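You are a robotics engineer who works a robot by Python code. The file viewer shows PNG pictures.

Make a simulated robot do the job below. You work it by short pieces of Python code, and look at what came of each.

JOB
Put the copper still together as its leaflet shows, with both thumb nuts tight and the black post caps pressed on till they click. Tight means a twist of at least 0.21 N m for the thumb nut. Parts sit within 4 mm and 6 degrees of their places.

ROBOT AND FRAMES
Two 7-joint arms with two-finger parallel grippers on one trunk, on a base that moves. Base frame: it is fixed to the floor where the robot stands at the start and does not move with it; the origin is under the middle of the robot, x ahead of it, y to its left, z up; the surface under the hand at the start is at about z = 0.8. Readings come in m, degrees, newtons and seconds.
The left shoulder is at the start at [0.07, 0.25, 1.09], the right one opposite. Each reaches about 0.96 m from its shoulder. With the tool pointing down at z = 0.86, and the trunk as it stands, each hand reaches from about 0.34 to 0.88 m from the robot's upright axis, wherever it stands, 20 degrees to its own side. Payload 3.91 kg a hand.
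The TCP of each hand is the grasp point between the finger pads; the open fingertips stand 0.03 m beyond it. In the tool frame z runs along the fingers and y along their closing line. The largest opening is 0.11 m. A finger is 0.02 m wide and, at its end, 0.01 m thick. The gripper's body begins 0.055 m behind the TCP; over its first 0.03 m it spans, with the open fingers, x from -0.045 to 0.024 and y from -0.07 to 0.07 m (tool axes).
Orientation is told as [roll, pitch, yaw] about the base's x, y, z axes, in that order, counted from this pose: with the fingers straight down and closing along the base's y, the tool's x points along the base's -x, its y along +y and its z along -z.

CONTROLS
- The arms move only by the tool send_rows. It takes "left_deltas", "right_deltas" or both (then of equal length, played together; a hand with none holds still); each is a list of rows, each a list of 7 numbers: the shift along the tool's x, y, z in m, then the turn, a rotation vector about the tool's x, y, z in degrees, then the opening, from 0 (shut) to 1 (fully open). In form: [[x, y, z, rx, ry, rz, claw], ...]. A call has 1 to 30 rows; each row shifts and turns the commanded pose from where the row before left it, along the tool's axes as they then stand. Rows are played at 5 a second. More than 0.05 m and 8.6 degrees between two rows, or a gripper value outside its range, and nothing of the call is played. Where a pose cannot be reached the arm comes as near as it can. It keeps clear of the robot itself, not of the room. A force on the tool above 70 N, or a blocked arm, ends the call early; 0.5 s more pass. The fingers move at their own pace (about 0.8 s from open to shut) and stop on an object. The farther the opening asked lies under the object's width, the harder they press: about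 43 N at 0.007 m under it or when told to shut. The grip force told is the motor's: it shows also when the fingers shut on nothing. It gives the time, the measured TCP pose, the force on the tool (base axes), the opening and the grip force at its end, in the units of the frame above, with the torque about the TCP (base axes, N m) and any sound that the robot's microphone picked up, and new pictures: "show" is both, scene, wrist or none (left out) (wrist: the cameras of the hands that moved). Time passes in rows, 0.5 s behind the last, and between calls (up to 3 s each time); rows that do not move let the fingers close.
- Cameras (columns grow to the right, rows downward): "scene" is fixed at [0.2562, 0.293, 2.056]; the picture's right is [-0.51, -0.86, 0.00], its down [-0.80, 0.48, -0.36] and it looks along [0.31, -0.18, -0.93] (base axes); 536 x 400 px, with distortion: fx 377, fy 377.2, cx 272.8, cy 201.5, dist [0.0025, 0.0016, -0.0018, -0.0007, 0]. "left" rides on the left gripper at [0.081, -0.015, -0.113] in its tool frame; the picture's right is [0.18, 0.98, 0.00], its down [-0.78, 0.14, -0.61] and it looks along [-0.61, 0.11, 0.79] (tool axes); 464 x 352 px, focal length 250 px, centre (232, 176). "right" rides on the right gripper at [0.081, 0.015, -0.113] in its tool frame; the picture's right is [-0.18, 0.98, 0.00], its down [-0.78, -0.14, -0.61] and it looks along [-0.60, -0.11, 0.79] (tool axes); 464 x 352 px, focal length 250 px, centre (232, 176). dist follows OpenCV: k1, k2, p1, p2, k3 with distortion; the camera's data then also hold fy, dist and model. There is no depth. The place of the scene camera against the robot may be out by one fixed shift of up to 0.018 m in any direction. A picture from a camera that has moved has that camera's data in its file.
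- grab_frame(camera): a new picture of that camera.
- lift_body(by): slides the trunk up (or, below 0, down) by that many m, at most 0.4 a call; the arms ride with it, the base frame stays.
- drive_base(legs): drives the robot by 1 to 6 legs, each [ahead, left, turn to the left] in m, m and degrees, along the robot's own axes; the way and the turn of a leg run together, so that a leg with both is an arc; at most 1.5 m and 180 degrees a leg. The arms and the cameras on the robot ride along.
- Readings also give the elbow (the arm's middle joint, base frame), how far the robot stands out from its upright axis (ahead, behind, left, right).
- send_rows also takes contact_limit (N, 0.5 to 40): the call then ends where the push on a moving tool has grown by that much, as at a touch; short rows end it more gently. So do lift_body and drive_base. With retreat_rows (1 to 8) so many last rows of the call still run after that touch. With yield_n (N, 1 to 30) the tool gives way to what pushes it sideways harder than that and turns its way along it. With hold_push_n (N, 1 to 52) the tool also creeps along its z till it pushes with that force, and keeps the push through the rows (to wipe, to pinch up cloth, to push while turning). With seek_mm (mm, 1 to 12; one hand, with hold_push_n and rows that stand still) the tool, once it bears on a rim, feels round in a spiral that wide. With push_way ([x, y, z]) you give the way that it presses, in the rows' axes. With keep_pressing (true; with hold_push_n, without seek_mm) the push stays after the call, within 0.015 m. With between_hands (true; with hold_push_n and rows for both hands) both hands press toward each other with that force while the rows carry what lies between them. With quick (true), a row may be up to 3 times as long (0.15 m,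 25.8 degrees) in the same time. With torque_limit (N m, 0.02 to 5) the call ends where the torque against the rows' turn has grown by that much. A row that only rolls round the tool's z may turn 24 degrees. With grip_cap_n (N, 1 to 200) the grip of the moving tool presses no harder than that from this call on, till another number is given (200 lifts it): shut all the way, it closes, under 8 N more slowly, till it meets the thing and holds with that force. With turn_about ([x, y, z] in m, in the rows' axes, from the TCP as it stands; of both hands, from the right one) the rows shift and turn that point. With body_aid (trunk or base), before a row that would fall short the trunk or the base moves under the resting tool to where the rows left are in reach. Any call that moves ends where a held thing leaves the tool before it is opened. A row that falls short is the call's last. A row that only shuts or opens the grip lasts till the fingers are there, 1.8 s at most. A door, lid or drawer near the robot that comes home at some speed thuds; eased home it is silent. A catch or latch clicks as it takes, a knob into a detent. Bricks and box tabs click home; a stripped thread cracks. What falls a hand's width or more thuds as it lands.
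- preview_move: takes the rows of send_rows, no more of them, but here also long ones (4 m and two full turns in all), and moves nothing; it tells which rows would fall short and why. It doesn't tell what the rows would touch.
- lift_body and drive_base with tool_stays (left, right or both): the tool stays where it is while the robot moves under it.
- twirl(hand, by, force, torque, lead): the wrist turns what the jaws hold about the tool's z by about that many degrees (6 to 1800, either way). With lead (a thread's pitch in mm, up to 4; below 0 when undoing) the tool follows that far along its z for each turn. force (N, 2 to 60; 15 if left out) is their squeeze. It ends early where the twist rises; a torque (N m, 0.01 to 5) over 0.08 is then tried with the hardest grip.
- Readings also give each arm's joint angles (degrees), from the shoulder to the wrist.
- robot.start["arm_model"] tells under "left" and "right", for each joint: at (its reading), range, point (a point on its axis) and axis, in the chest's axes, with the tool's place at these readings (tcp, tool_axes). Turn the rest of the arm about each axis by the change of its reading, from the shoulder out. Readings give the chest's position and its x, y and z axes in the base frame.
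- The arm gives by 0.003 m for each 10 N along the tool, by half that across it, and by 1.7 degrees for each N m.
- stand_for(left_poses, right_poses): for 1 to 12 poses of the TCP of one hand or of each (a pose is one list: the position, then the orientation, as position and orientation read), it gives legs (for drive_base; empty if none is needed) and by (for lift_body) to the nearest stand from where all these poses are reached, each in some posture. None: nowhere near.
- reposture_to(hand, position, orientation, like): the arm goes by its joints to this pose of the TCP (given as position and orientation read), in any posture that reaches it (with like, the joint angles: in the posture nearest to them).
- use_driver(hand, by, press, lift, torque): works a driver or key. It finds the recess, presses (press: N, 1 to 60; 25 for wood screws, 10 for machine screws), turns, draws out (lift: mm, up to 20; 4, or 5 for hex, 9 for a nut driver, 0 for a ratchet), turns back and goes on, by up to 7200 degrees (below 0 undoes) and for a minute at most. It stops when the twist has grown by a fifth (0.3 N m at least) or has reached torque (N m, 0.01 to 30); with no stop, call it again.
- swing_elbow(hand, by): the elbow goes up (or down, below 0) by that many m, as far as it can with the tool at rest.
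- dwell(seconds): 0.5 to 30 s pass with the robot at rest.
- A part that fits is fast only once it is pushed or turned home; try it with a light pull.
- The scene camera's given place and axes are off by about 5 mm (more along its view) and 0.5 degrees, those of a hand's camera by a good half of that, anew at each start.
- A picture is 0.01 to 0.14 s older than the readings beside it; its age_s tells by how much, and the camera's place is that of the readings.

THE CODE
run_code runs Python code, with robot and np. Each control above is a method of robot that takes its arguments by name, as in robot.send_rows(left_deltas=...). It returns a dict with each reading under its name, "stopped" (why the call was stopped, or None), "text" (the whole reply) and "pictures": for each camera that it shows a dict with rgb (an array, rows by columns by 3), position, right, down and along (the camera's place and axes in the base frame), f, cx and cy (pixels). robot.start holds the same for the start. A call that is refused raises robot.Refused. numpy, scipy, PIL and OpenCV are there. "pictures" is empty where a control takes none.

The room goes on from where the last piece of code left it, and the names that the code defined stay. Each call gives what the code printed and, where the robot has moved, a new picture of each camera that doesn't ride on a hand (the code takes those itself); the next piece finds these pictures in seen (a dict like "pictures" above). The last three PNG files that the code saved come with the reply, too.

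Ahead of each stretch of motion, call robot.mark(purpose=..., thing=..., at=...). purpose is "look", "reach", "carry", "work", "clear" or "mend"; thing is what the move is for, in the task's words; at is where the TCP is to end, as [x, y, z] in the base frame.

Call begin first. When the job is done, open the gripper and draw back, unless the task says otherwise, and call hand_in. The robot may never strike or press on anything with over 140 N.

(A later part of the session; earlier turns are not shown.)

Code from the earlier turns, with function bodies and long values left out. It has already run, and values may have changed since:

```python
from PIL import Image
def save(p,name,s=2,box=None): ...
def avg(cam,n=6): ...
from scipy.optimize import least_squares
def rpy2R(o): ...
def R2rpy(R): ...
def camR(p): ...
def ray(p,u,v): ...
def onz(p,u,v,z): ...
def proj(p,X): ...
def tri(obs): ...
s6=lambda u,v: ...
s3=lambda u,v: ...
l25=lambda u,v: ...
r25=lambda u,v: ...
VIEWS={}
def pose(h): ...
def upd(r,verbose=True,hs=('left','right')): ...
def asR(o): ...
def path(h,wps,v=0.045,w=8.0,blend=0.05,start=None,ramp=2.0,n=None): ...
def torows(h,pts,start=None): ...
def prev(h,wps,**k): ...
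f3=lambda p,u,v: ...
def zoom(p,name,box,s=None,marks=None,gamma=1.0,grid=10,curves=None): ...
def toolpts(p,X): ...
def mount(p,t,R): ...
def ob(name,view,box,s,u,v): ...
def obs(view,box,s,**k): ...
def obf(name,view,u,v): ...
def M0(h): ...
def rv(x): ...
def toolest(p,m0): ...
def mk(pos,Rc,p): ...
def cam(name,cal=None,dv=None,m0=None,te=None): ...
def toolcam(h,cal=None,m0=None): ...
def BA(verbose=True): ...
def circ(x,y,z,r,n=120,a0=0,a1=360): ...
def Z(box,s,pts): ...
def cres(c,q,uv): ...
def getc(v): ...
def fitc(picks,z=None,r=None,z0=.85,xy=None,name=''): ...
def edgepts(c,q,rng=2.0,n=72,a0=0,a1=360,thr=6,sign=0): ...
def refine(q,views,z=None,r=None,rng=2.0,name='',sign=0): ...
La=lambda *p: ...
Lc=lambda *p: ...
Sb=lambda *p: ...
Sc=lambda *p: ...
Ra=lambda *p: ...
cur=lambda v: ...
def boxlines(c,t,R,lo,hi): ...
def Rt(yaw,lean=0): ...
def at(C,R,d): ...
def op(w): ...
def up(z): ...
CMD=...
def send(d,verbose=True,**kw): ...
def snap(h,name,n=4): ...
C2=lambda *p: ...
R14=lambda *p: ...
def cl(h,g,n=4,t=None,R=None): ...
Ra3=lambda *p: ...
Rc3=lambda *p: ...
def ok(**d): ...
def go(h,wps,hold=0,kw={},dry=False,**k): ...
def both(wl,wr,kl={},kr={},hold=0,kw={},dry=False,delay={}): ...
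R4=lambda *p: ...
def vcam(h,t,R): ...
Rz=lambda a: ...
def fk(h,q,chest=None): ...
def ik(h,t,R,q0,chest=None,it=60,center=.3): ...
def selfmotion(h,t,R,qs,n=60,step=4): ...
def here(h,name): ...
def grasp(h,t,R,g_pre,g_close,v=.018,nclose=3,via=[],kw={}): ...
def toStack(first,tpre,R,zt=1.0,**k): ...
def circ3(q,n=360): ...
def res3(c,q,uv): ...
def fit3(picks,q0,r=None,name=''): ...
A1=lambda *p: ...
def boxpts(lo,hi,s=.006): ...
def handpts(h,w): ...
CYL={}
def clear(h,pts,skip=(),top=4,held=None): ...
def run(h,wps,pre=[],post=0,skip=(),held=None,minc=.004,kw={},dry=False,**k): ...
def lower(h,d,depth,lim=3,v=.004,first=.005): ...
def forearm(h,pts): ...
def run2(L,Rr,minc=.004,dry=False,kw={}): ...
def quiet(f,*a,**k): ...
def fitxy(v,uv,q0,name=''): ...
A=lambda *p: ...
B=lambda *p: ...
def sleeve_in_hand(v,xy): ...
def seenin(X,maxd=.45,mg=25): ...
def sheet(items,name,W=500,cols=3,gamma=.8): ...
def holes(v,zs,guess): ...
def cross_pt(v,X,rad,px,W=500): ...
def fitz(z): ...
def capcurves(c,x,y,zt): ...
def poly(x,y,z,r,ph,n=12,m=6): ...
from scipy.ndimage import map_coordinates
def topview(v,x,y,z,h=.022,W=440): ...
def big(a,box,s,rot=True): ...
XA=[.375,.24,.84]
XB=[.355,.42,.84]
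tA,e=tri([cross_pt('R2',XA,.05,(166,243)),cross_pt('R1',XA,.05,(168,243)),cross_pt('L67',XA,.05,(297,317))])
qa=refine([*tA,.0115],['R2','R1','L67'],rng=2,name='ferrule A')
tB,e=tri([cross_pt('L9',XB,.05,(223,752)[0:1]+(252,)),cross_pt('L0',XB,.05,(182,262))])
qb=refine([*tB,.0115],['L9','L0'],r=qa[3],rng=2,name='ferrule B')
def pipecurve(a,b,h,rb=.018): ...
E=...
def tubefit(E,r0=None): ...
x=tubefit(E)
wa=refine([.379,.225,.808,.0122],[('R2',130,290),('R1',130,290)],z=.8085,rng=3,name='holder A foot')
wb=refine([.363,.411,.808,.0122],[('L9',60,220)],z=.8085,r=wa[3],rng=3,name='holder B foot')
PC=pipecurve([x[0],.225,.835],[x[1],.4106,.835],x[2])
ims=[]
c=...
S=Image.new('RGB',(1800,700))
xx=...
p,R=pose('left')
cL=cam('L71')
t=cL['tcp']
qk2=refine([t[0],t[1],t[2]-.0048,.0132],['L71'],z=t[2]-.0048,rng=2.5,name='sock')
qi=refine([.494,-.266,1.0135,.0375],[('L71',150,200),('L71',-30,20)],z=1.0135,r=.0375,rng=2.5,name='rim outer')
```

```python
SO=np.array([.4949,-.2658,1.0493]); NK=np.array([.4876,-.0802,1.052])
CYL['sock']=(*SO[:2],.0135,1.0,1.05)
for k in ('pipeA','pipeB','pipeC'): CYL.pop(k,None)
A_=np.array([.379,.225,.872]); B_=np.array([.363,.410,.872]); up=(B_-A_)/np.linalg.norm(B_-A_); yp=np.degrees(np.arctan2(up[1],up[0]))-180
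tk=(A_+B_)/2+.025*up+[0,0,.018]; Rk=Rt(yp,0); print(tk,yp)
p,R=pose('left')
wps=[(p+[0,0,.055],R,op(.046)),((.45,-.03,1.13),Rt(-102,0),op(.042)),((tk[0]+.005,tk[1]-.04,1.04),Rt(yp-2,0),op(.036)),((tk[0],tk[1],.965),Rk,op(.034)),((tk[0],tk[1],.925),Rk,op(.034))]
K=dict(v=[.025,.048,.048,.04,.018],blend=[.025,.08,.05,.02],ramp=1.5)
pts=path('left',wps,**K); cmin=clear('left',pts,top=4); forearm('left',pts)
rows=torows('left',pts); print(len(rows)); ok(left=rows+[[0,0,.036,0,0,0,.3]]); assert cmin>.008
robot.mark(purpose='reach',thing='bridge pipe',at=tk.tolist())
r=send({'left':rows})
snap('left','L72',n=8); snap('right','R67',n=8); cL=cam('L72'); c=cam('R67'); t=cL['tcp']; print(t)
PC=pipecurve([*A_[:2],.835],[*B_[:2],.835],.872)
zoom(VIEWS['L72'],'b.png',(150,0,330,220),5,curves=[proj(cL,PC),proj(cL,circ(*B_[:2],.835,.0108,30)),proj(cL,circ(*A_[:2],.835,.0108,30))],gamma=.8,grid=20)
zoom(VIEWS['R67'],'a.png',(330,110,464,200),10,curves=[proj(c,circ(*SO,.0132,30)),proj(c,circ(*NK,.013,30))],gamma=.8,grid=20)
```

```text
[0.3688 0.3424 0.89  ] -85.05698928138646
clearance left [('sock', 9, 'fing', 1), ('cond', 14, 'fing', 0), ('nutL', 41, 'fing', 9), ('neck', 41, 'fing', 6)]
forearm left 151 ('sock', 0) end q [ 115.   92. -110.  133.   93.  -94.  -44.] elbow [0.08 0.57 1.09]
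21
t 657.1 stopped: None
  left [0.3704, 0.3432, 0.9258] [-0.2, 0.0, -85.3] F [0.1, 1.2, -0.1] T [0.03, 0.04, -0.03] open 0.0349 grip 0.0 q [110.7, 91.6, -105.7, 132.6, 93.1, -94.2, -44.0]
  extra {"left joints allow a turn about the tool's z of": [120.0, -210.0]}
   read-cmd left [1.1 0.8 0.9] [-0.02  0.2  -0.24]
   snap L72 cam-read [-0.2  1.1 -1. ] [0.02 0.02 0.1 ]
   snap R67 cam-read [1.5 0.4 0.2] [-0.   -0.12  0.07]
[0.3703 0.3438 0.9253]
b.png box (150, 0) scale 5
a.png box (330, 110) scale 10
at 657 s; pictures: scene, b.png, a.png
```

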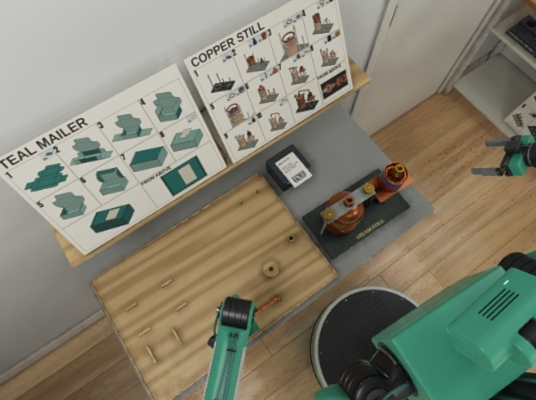

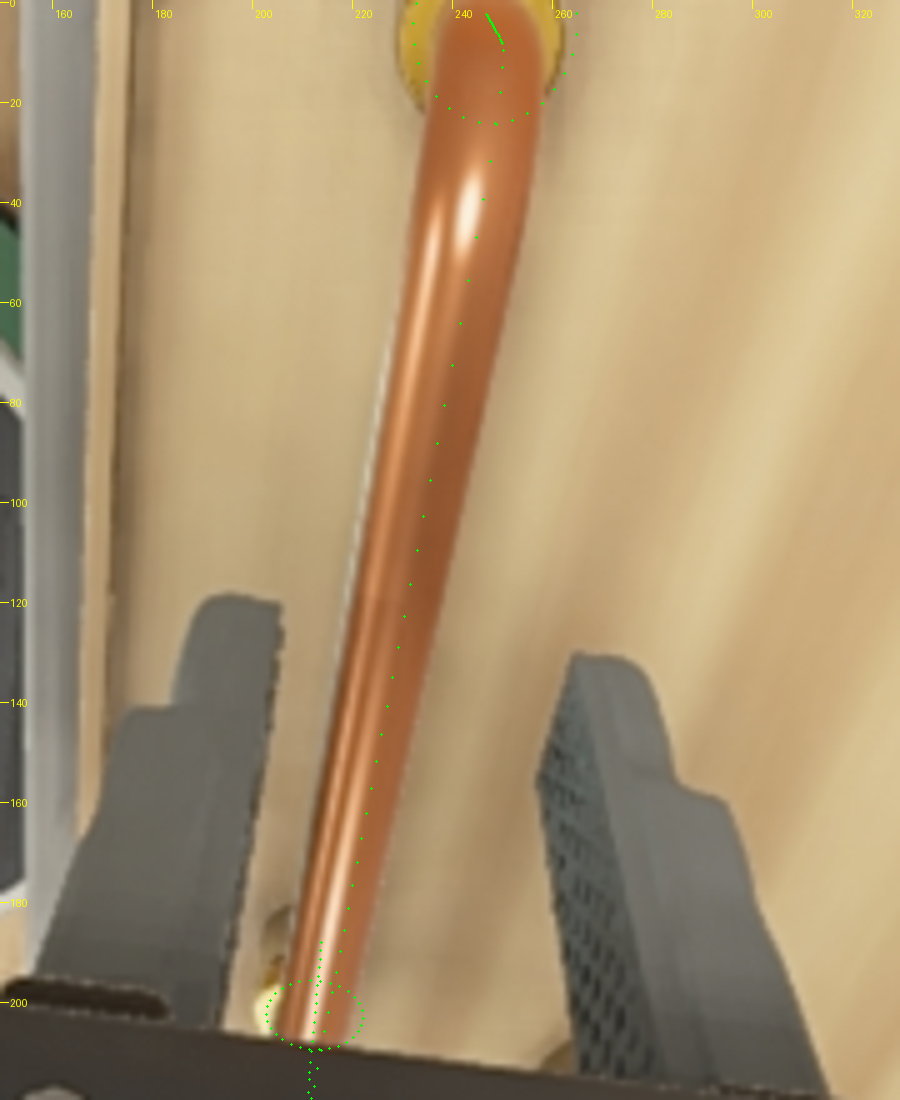

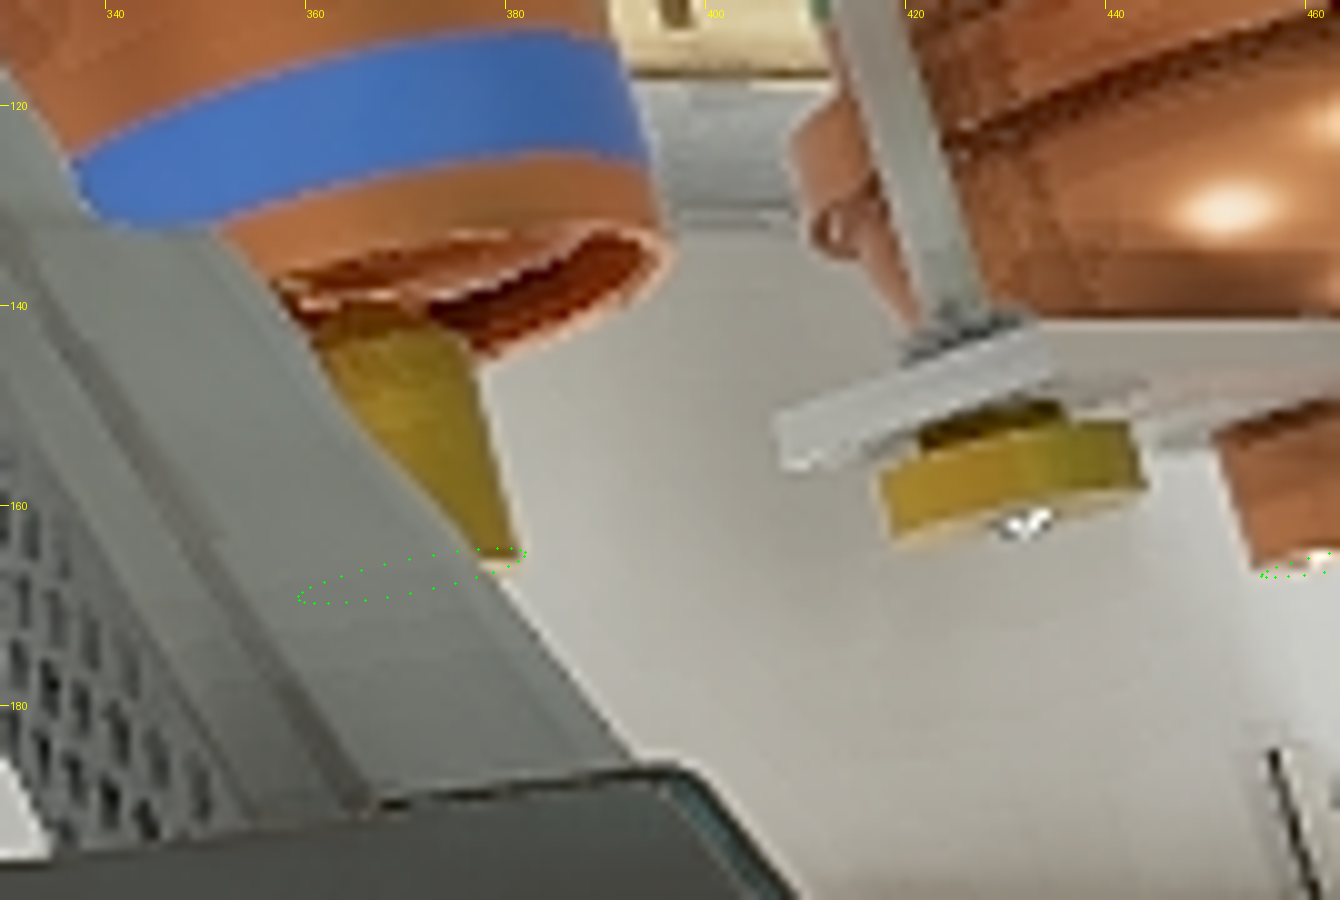

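```python
def tubeline(v,rows,z,guess):
    """centre line of the top tube from its two edges, at height z"""
    c=cam(v); a=VIEWS[v]['rgb'].astype(float); out=[]
    uv=proj(c,guess); o=np.argsort(uv[:,1])
    for rr in rows:
        u0=np.interp(rr,uv[o,1],uv[o,0]); us=np.arange(u0-20,u0+20,.1); s=map_coordinates(a[...,0]/(a[...,1]+1),[np.full(len(us),rr),us],order=1)
        th=(np.median(s[170:230])+np.median(np.r_[s[:30],s[-30:]]))/2; m=np.where(s>th)[0]
        P=[onz(c,us[k],rr,z) for k in (m[0],m[-1])]; out.append((P[0]+P[1])/2)
    return np.array(out)
G=np.linspace(A_,B_,30); TL=tubeline('L72',[50,70,90,110,130,150,170],.872,G)
n=np.array([up[1],-up[0],0]); print(((TL-A_)@n*1e3).round(1))
off=np.median((TL-A_)@n); tg=tk+off*n-.0012*up; d=tg-t; print(d*1e3); d[:2]*=.85
p,R=pose('left'); CMD['left']=(p,R)
r=go('left',[(p+d*[1,1,.5],Rk,op(.03)),(p+d,Rk,op(.026))],v=.009,ramp=1,blend=0)
snap('left','L73',n=8); cL=cam('L73'); t=cL['tcp']; print(t,R2rpy(cL['R']))
TL=tubeline('L73',[50,70,90,110],.872,G+off*n); print(((TL-t)@cL['R']*1e3).round(1))
zoom(VIEWS['L73'],'b.png',(170,0,310,220),5,curves=[proj(cL,PC+off*n-.0012*up),proj(cL,circ(*(B_+off*n-.0012*up)[:2],.835,.0108,30))],gamma=.8,grid=20)
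```

```text
[-1.1 -1.1 -1.1 -1.2 -1.5 -1.6 -1.9]
[ -2.5739  -2.6515 -35.2873]
t 658.8 stopped: None
  left [0.3704, 0.3421, 0.8899] [0.0, -0.3, -84.7] F [0.7, 0.2, 0.1] T [-0.04, -0.02, 0.03] open 0.0266 grip 0.0 q [106.5, 91.9, -108.2, 133.1, 88.6, -88.8, -43.4]
  extra {"left joints allow a turn about the tool's z of": [120.0, -210.0]}
   read-cmd left [ 2.2  1.2 -0.6] [-0.3  -0.03  0.36]
   snap L73 cam-read [-0.4 -0.3 -0.5] [ 0.02 -0.11 -0.04]
[0.3703 0.342  0.8896] [  0.0695  -0.2958 -84.7257]
[[54.5 -2.3 17.4]
 [45.6 -1.6 17.4]
 [35.6 -1.7 17.5]
 [24.6 -1.9 17.5]]
b.png box (170, 0) scale 5
at 659 s; pictures: scene, b.png
```

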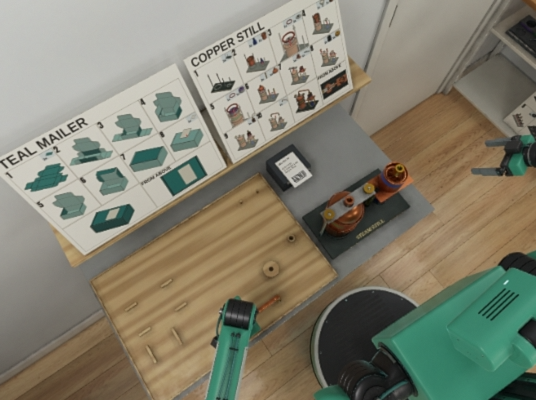

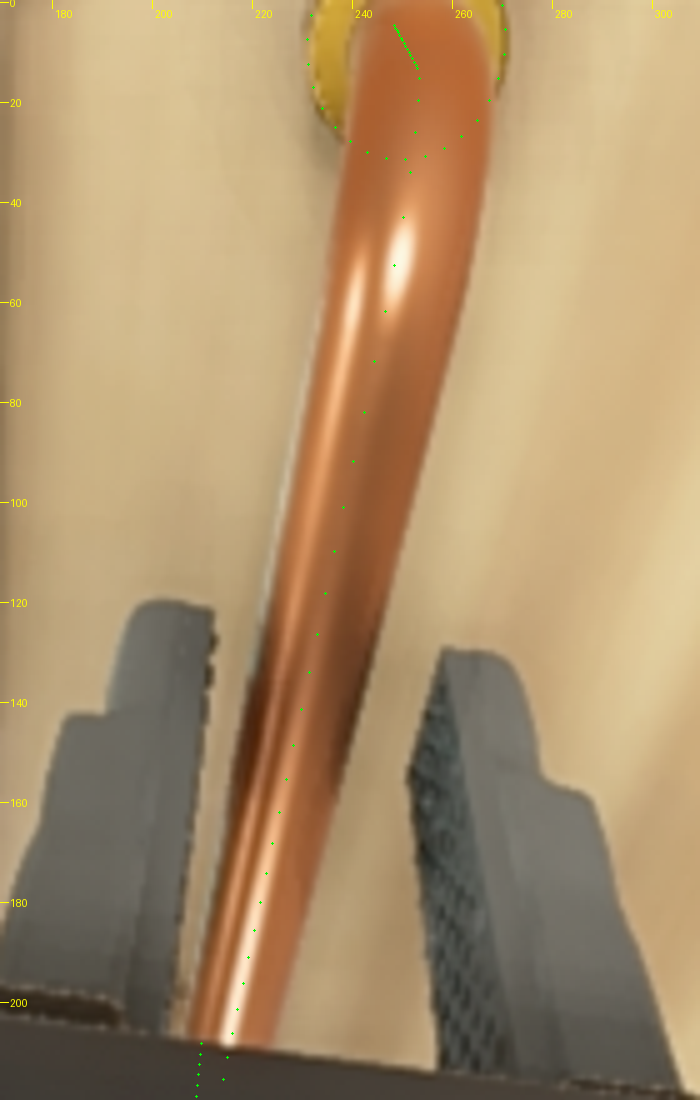

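```python
rows=[[0,-.002,0,0,0,0,op(.026)],[0,0,0,0,0,0,op(.022)]]+[[0,0,0,0,0,0,0]]*3
r=send({'left':rows})
snap('left','L74',n=8); cL=cam('L74'); t=cL['tcp']; print(t,R2rpy(cL['R']))
TL=tubeline('L74',[50,60,70,80,90,100,110],.872,G+off*n); print(((TL-t)@cL['R']*1e3).round(1))
qf=refine([*(B_+off*n-.0012*up)[:2],.835,.0108],[('L74',130,230),('L74',-30,20)],z=.835,r=.0108,rng=2.5,name='ferrule'); FB=cL['R'].T@(qf[:3]-t); print(FB)
zoom(VIEWS['L74'],'b.png',(200,0,300,150),7,curves=[proj(cL,circ(*qf,40))],gamma=.8,grid=20)
```

```text
t 660.3 stopped: None
  left [0.3661, 0.3411, 0.889] [-0.1, -0.3, -84.8] F [0.4, -0.2, 1.9] T [-0.02, 0.02, -0.07] open 0.0129 grip 43.6 q [106.8, 92.2, -107.6, 133.5, 89.2, -89.6, -43.4]
  extra {'left_mean force': [0.03, -0.63, 1.33], 'right_mean force': [-0.05, -0.14, 0.03], "left joints allow a turn about the tool's z of": [120.0, -210.0]}
   read-cmd left [-0.1  0.3 -1.5] [-0.31  0.07  0.26]
   snap L74 cam-read [1.3 0.2 0.9] [-0.04 -0.04 -0.04]
[0.3667 0.3412 0.8895] [ -0.0807  -0.3271 -84.8232]
[[55.   0.  17.2]
 [50.6  0.5 17.2]
 [46.   0.6 17.2]
 [41.2  0.6 17.3]
 [36.1  0.5 17.3]
 [30.8  0.5 17.3]
 [25.1  0.5 17.4]]
ferrule [0.3613 0.4073 0.835  0.0108] med 0.57 89
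[0.0667 0.0006 0.0541]
b.png box (200, 0) scale 7
at 660 s; pictures: scene, b.png
```

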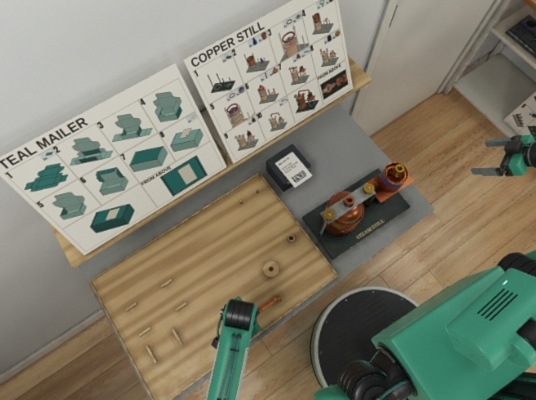

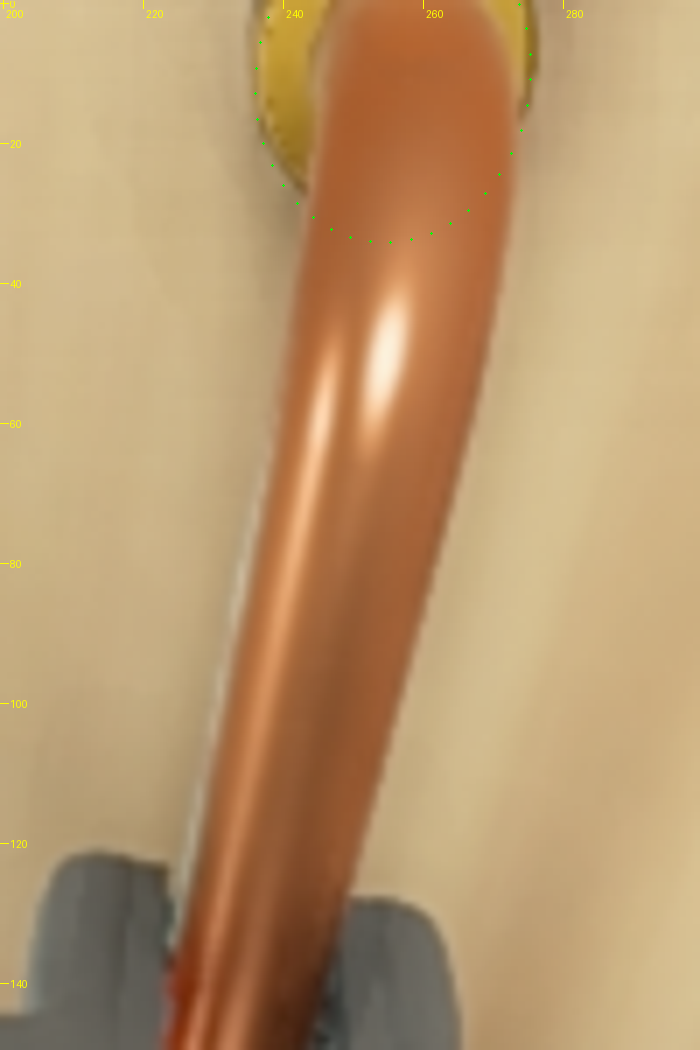

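```python
FB=np.array([.0672,.0005,.0541]); Rg=cL['R']
ds=NK-SO; ys=np.degrees(np.arctan2(ds[1],ds[0]))-180; Rp=Rz(ys-R2rpy(Rg)[2])@Rg; print(ys,R2rpy(Rp))
mid=(NK+SO)/2; tq=mid-Rp@(FB-[.093,0,0]); print(tq)
heldp=np.array([[FB[0]-s,0,.0175] for s in np.linspace(0,.186,20)]+[[FB[0]-s+dx,dy,z] for s in (0,.186) for z in (.04,.06,.08) for dx,dy in ((.007,0),(-.007,0),(0,.007),(0,-.007))])
p,R=pose('left')
wps=[(p+[0,0,.045],R),((.40,.27,1.13),Rp),((.46,.03,1.185),Rp),((tq[0],tq[1],1.185),Rp),((tq[0],tq[1],1.143),Rp)]
K=dict(v=[.015,.045,.045,.04,.014],blend=[.015,.08,.06,.018],ramp=1.5)
pts=path('left',wps,**K); cmin=clear('left',[(a,b,op(.013)) for a,b,g in pts[:-3]],held=heldp,top=4); forearm('left',pts)
rows=torows('left',pts); print(len(rows)); ok(left=rows+[[0,0,.035,0,0,0,0]]); assert cmin>.02
robot.mark(purpose='carry',thing='bridge pipe',at=[float(tq[0]),float(tq[1]),1.111])
r=send({'left':rows})
snap('left','L75',n=8); snap('right','R68',n=8); cL=cam('L75'); c=cam('R68'); t=cL['tcp']; print(t,R2rpy(cL['R']))
def legs(cL): return [np.array([cL['tcp']+cL['R']@[FB[0]-s,FB[1],d] for d in np.arange(.03,.0805,.0025)]) for s in (0,.186)]
LG=legs(cL); print(LG[0][-1],LG[1][-1])
zoom(VIEWS['L75'],'b.png',(190,0,310,110),10,curves=[proj(cL,circ(*NK,.013,60)),proj(cL,circ(*(t+cL['R']@FB),.0108,40))],gamma=.8,grid=20)
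zoom(VIEWS['R68'],'a.png',(340,140,464,215),12,curves=[proj(c,circ(*SO,.0132,30)),proj(c,circ(*NK,.013,30)),proj(c,LG[0]),proj(c,LG[1])],gamma=.8,grid=20)
```

```text
-87.74760932993185 [ -0.0807  -0.3271 -87.7476]
[ 0.4898 -0.1469  1.1046]
clearance left [('neck', 42, 'held', 18), ('nutL', 44, 'held', 11), ('sock', 45, 'held', 18), ('rodL', 50, 'held', 11)]
forearm left 224 ('neck', 21) end q [123.   9. -94.  88. 123. -93.  -9.] elbow [0.4  0.21 1.3 ]
22
t 665.7 stopped: None
  left [0.4882, -0.1476, 1.1429] [0.1, 0.1, -87.6] F [0.4, 0.5, -1.3] T [0.04, 0.01, 0.0] open 0.0129 grip 42.9 q [125.3, 8.9, -95.7, 89.2, 124.5, -90.8, -8.8]
  extra {"left joints allow a turn about the tool's z of": [170.0, -210.0]}
   read-cmd left [0.8 1.6 0.9] [ 0.13 -0.09  0.4 ]
   snap L75 cam-read [-0.5  0.7  0.7] [-0.01 -0.09 -0.02]
   snap R68 cam-read [ 0.2  0.3 -0. ] [ 0.   -0.05  0.19]
[ 0.488  -0.1473  1.1433] [  0.1529   0.093  -87.6108]
[ 0.4859 -0.08    1.0634] [ 0.4937 -0.2658  1.0631]
b.png box (190, 0) scale 10
a.png box (340, 140) scale 12
at 666 s; pictures: scene, b.png, a.png
```

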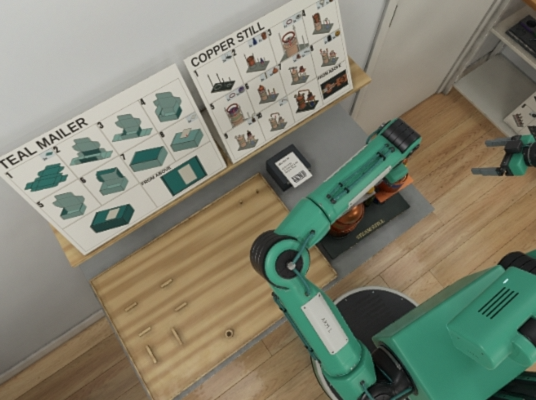

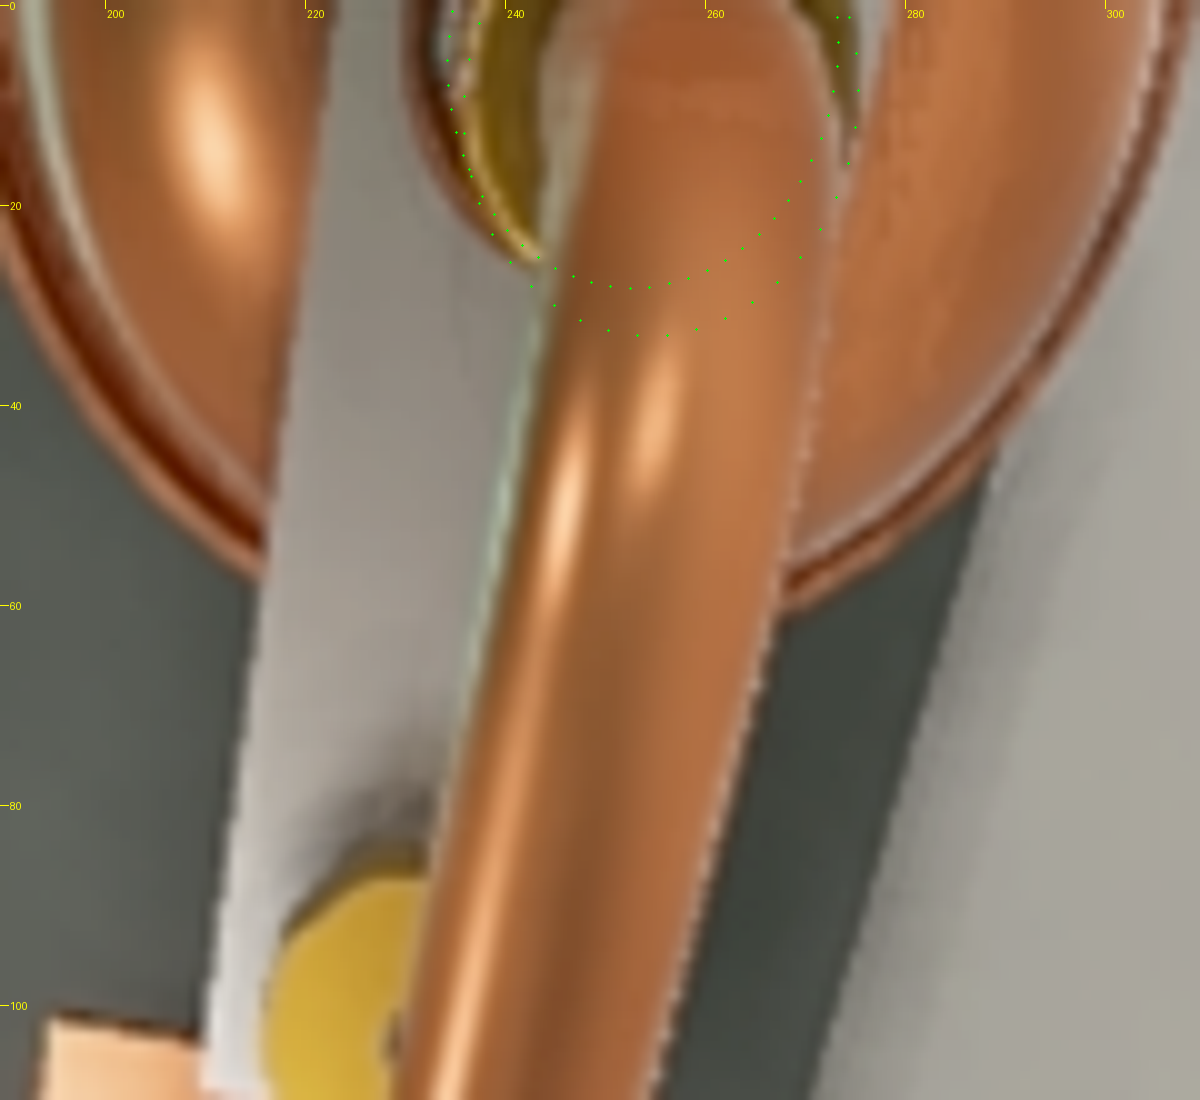

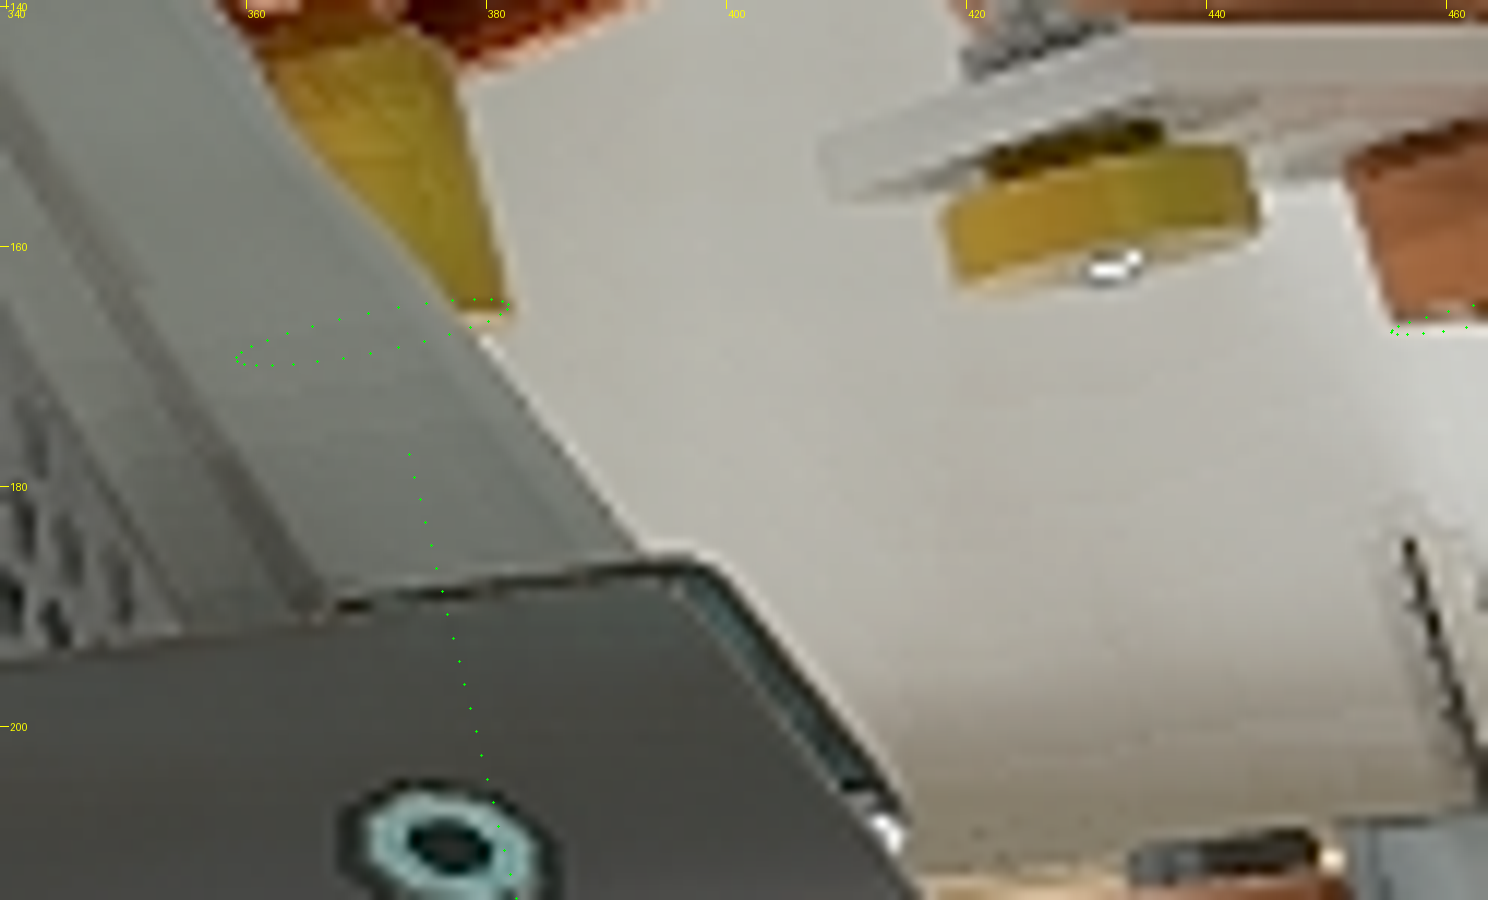

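```python
c2=cam('L62')
zoom(VIEWS['L62'],'a.png',(150,0,340,90),8,gamma=.8,grid=20,curves=[proj(c2,circ(.4875,-.0802,.9805,.055,120))])
l62=refine([.4875,-.0802,.9805,.0545],[('L62',0,180)],z=.9805,rng=3,name='lip62')
l75=refine([.4870,-.0802,.9805,l62[3]],[('L75',180,360)],z=.9805,rng=3,name='lip75')
l75b=refine([*l75[:3],l62[3]],[('L75',180,360)],z=.9805,r=l62[3],rng=2,name='lip75 r')
uv=Z((190,0),10,[(402,30),(410,100),(435,170),(470,220),(520,262)]); hx=fitxy('L75',np.array(uv),[.4867,-.0808,1.029,.0149],'bar hole')
uv=Z((190,0),10,[(468,20),(463,80),(468,140),(490,205),(535,262),(858,40),(858,100)]); zf=(t+cL['R']@FB)[2]; fx=fitxy('L75',np.array(uv),[.486,-.08,zf,.0108],'ferrule')
print(cL['R'].T@(np.r_[fx,zf]-t))
zoom(VIEWS['L75'],'b.png',(160,0,340,125),8,curves=[proj(cL,circ(*l75b,120)),proj(cL,circ(*hx,1.029,.0149,40)),proj(cL,circ(*fx,zf,.0108,40)),proj(cL,circ(.4904,-.1528,1.043,.0148,40))],gamma=.8,grid=20)
```

```text
a.png box (150, 0) scale 8
lip62 [ 0.4852 -0.0819  0.9805  0.0546] med 0.21 38
lip75 [ 0.4871 -0.0808  0.9805  0.0551] med 0.09 34
lip75 r [ 0.4874 -0.0821  0.9805  0.0546] med 0.39 42
bar hole [ 0.4866 -0.0811] rms 0.17
ferrule [ 0.4854 -0.0787] rms 0.11
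[0.0686 0.0001 0.0541]
b.png box (160, 0) scale 8
at 666 s; pictures: a.png, b.png
```

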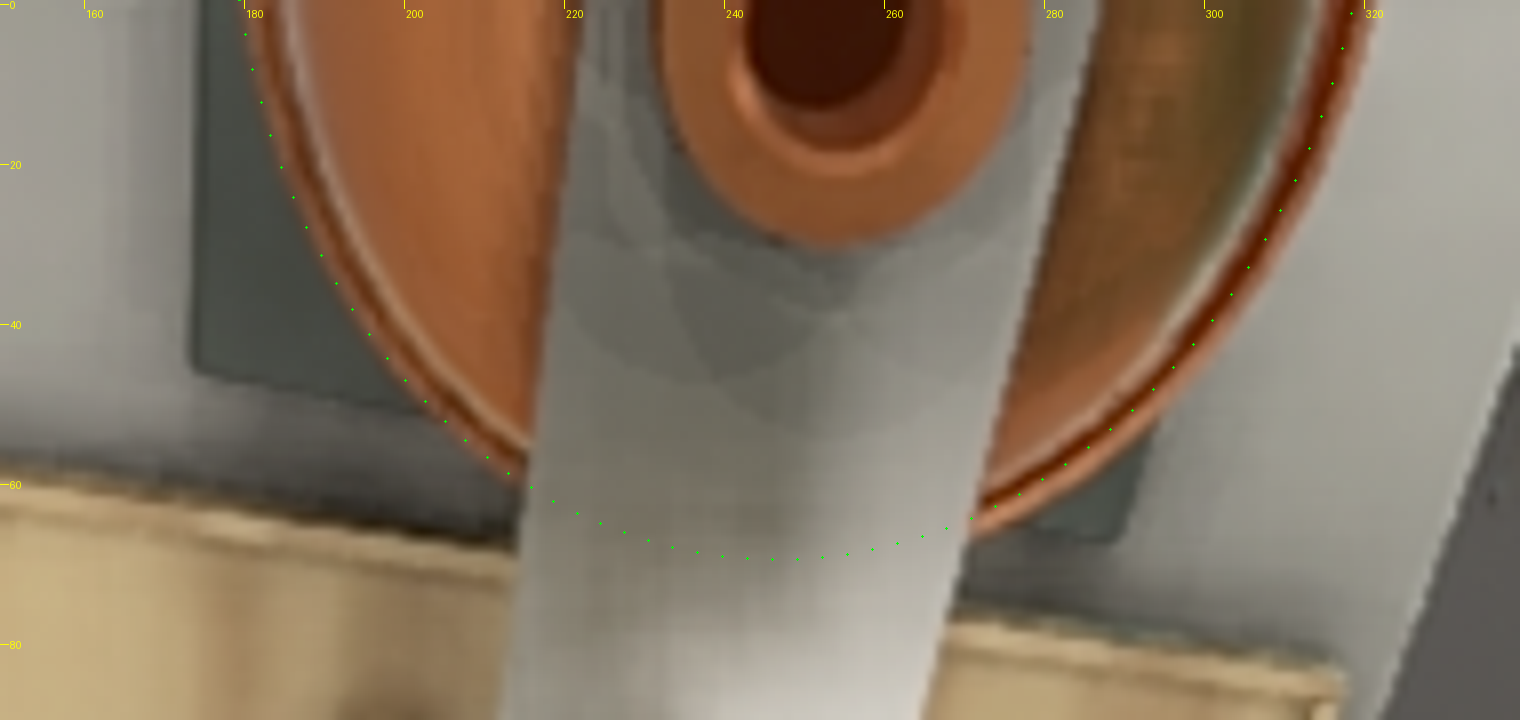

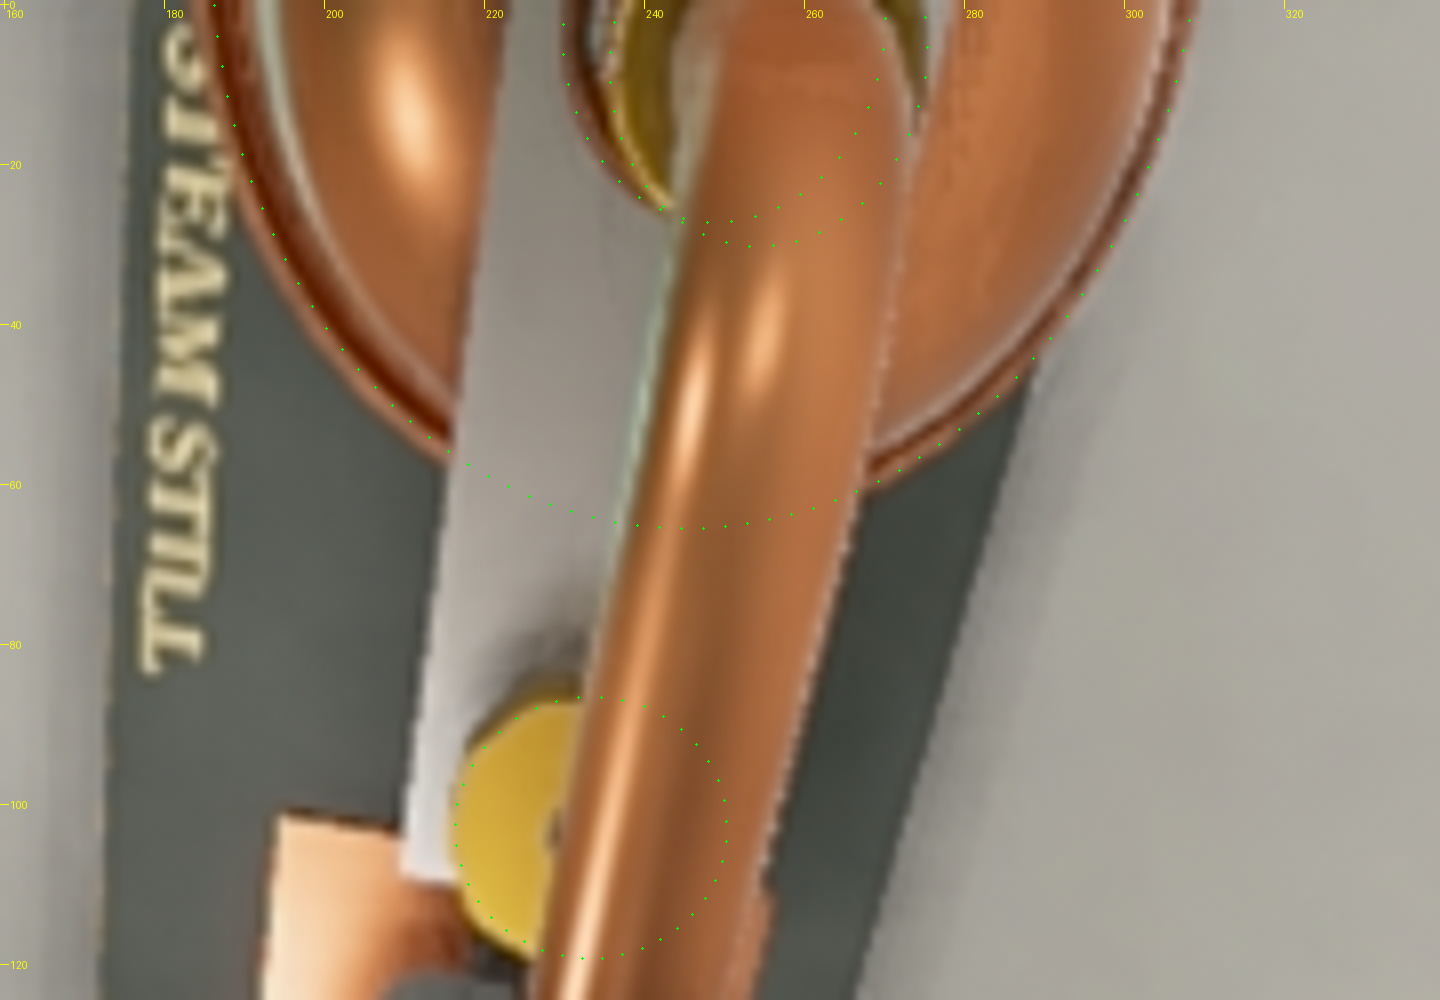

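```python
FB=np.array([.0683,.0002,.0541])
p,R=pose('left'); CMD['left']=(p,R)
r=go('left',[(p+[.0013,-.0014,-.008],R)],v=.004,ramp=1)
snap('left','L76',n=8); cL=cam('L76'); t=cL['tcp']; print(t,R2rpy(cL['R'])); LG=legs(cL); print(LG[0][-1],LG[1][-1])
l76=refine([*l75[:3],.0551],[('L76',180,360)],z=.9805,r=.0551,rng=2,name='lip76')
n75=refine([.4900,-.1531,1.043,.0147],[('L75',100,260)],z=1.043,r=.0147,rng=1.5,name='nut75'); n76=refine(n75,[('L76',100,260)],z=1.043,r=.0147,rng=2,name='nut76')
sh=((l76-l75)[:2]+(n76-n75)[:2])/2; print('frame shift',sh*1e3)
print('corr near',(np.array([.4872,-.0805])+sh-LG[0][-1][:2])*1e3,'far',(np.array([.4946,-.2661])+sh-LG[1][-1][:2])*1e3)
zoom(VIEWS['L76'],'b.png',(160,0,340,130),8,curves=[proj(cL,circ(*l76,120)),proj(cL,circ(*(hx+sh),1.029,.0149,40)),proj(cL,circ(*(t+cL['R']@FB),.0108,40)),proj(cL,circ(*n76,40))],gamma=.8,grid=20)
```

```text
t 666.8 stopped: None
  left [0.4911, -0.1496, 1.1335] [0.0, 0.1, -87.6] F [0.4, -0.2, -2.0] T [0.06, 0.01, -0.01] open 0.0129 grip 42.6 q [124.6, 8.8, -96.0, 89.5, 123.8, -90.2, -8.7]
  extra {"left joints allow a turn about the tool's z of": [170.0, -210.0]}
   read-cmd left [ 1.6 -0.6 -1.4] [-0.   0.1  0. ]
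   snap L76 cam-read [-2.2  0.5  0.8] [ 0.14 -0.17  0.06]
[ 0.4901 -0.1493  1.1338] [  0.1048   0.1812 -87.562 ]
[ 0.4876 -0.0808  1.0541] [ 0.4955 -0.2666  1.0535]
lip76 [ 0.487  -0.0818  0.9805  0.0551] med 0.17 41
nut75 [ 0.4891 -0.1537  1.043   0.0147] med 0.33 68
nut76 [ 0.4892 -0.1544  1.043   0.0147] med 0.28 68
frame shift [-0.012  -0.8545]
corr near [-0.3839 -0.5953] far [-0.8961 -0.3646]
b.png box (160, 0) scale 8
at 667 s; pictures: scene, b.png
```

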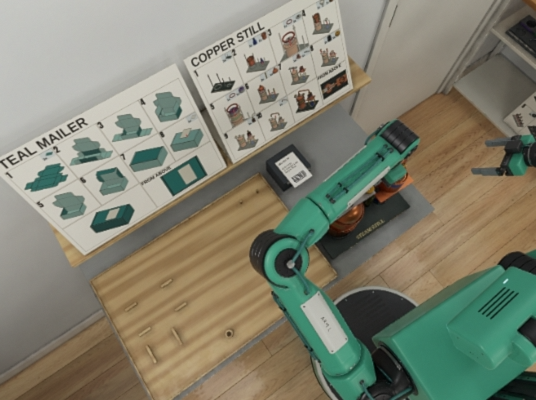

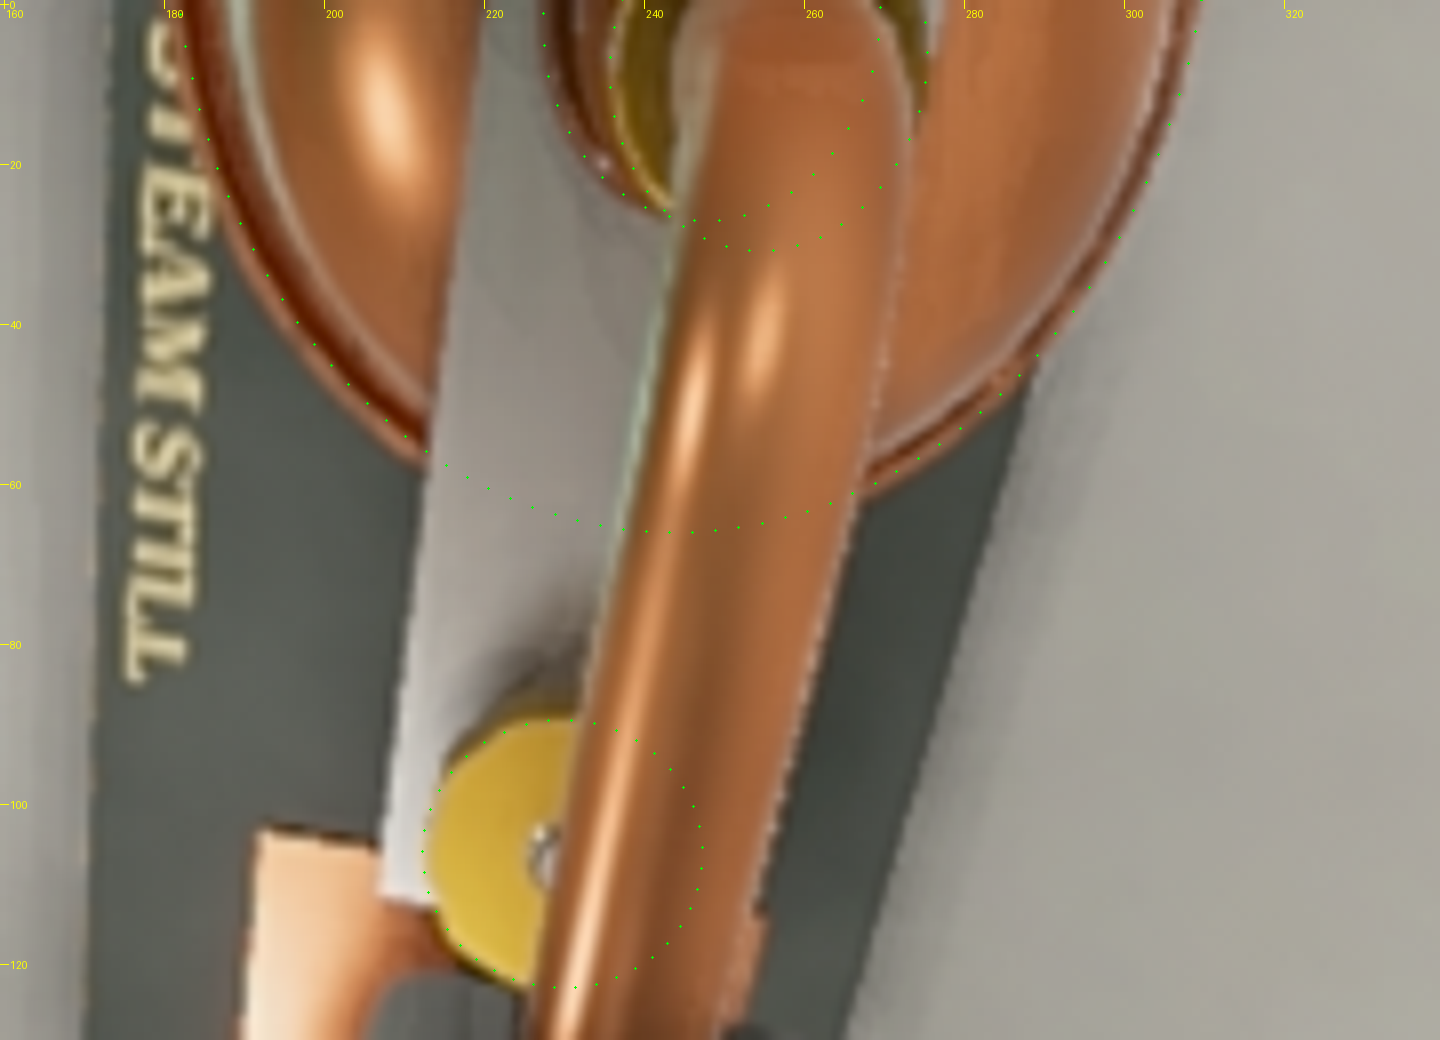

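```python
p,R=pose('left'); d=np.array([-.0006,-.0005,0]); CMD['left']=(p,R)
rows=torows('left',[(p+d+[0,0,-.001],R,0)]+[(p+d+[0,0,-z],R,0) for z in np.arange(.003,.0305,.0025)])
ok(left=rows); r=send({'left':rows},contact_limit=6); print('moved',((pose('left')[0]-p)*1e3).round(1))
snap('left','L77',n=8); snap('right','R69',n=8); cL=cam('L77'); c=cam('R69'); t=cL['tcp']; print(t,R2rpy(cL['R'])); LG=legs(cL); print(LG[0][-1],LG[1][-1])
zoom(VIEWS['L77'],'b.png',(160,0,340,150),7,curves=[proj(cL,circ(*(t+cL['R']@FB),.0108,40))],gamma=.8,grid=20)
zoom(VIEWS['R69'],'a.png',(340,140,464,215),12,curves=[proj(c,LG[1])],gamma=.8,grid=20)
```

```text
t 669.6 stopped: stopped in row 12 (left hand): the force on the tool changed by as much as was asked; the commanded pose now lies on the row's line, as far along as the tool got
  left [0.4908, -0.1486, 1.1143] [0.2, -0.2, -87.7] F [0.4, -0.3, -0.5] T [-0.01, -0.01, 0.02] open 0.0129 grip 43.3 q [122.8, 9.2, -96.4, 91.4, 122.1, -88.5, -7.6]
  extra {"left joints allow a turn about the tool's z of": [170.0, -210.0], 'stopped in row 12 (left hand)': "the force on the tool changed by as much as was asked; the commanded pose now lies on the row's line, as far along as the tool got"}
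   read-cmd left [0.3 1.5 8.8] [-0.29 -0.21 -0.1 ]
moved [ -0.3   1.  -19.2]
   snap L77 cam-read [-0.4  0.4 -0.2] [0.01 0.21 0.05]
   snap R69 cam-read [0.3 0.3 0.1] [ 0.01 -0.04  0.19]
[ 0.4905 -0.1484  1.1142] [  0.0773  -0.1869 -87.6724]
[ 0.488  -0.0804  1.0339] [ 0.4956 -0.2662  1.0345]
b.png box (160, 0) scale 7
a.png box (340, 140) scale 12
at 670 s; pictures: scene, b.png, a.png
```

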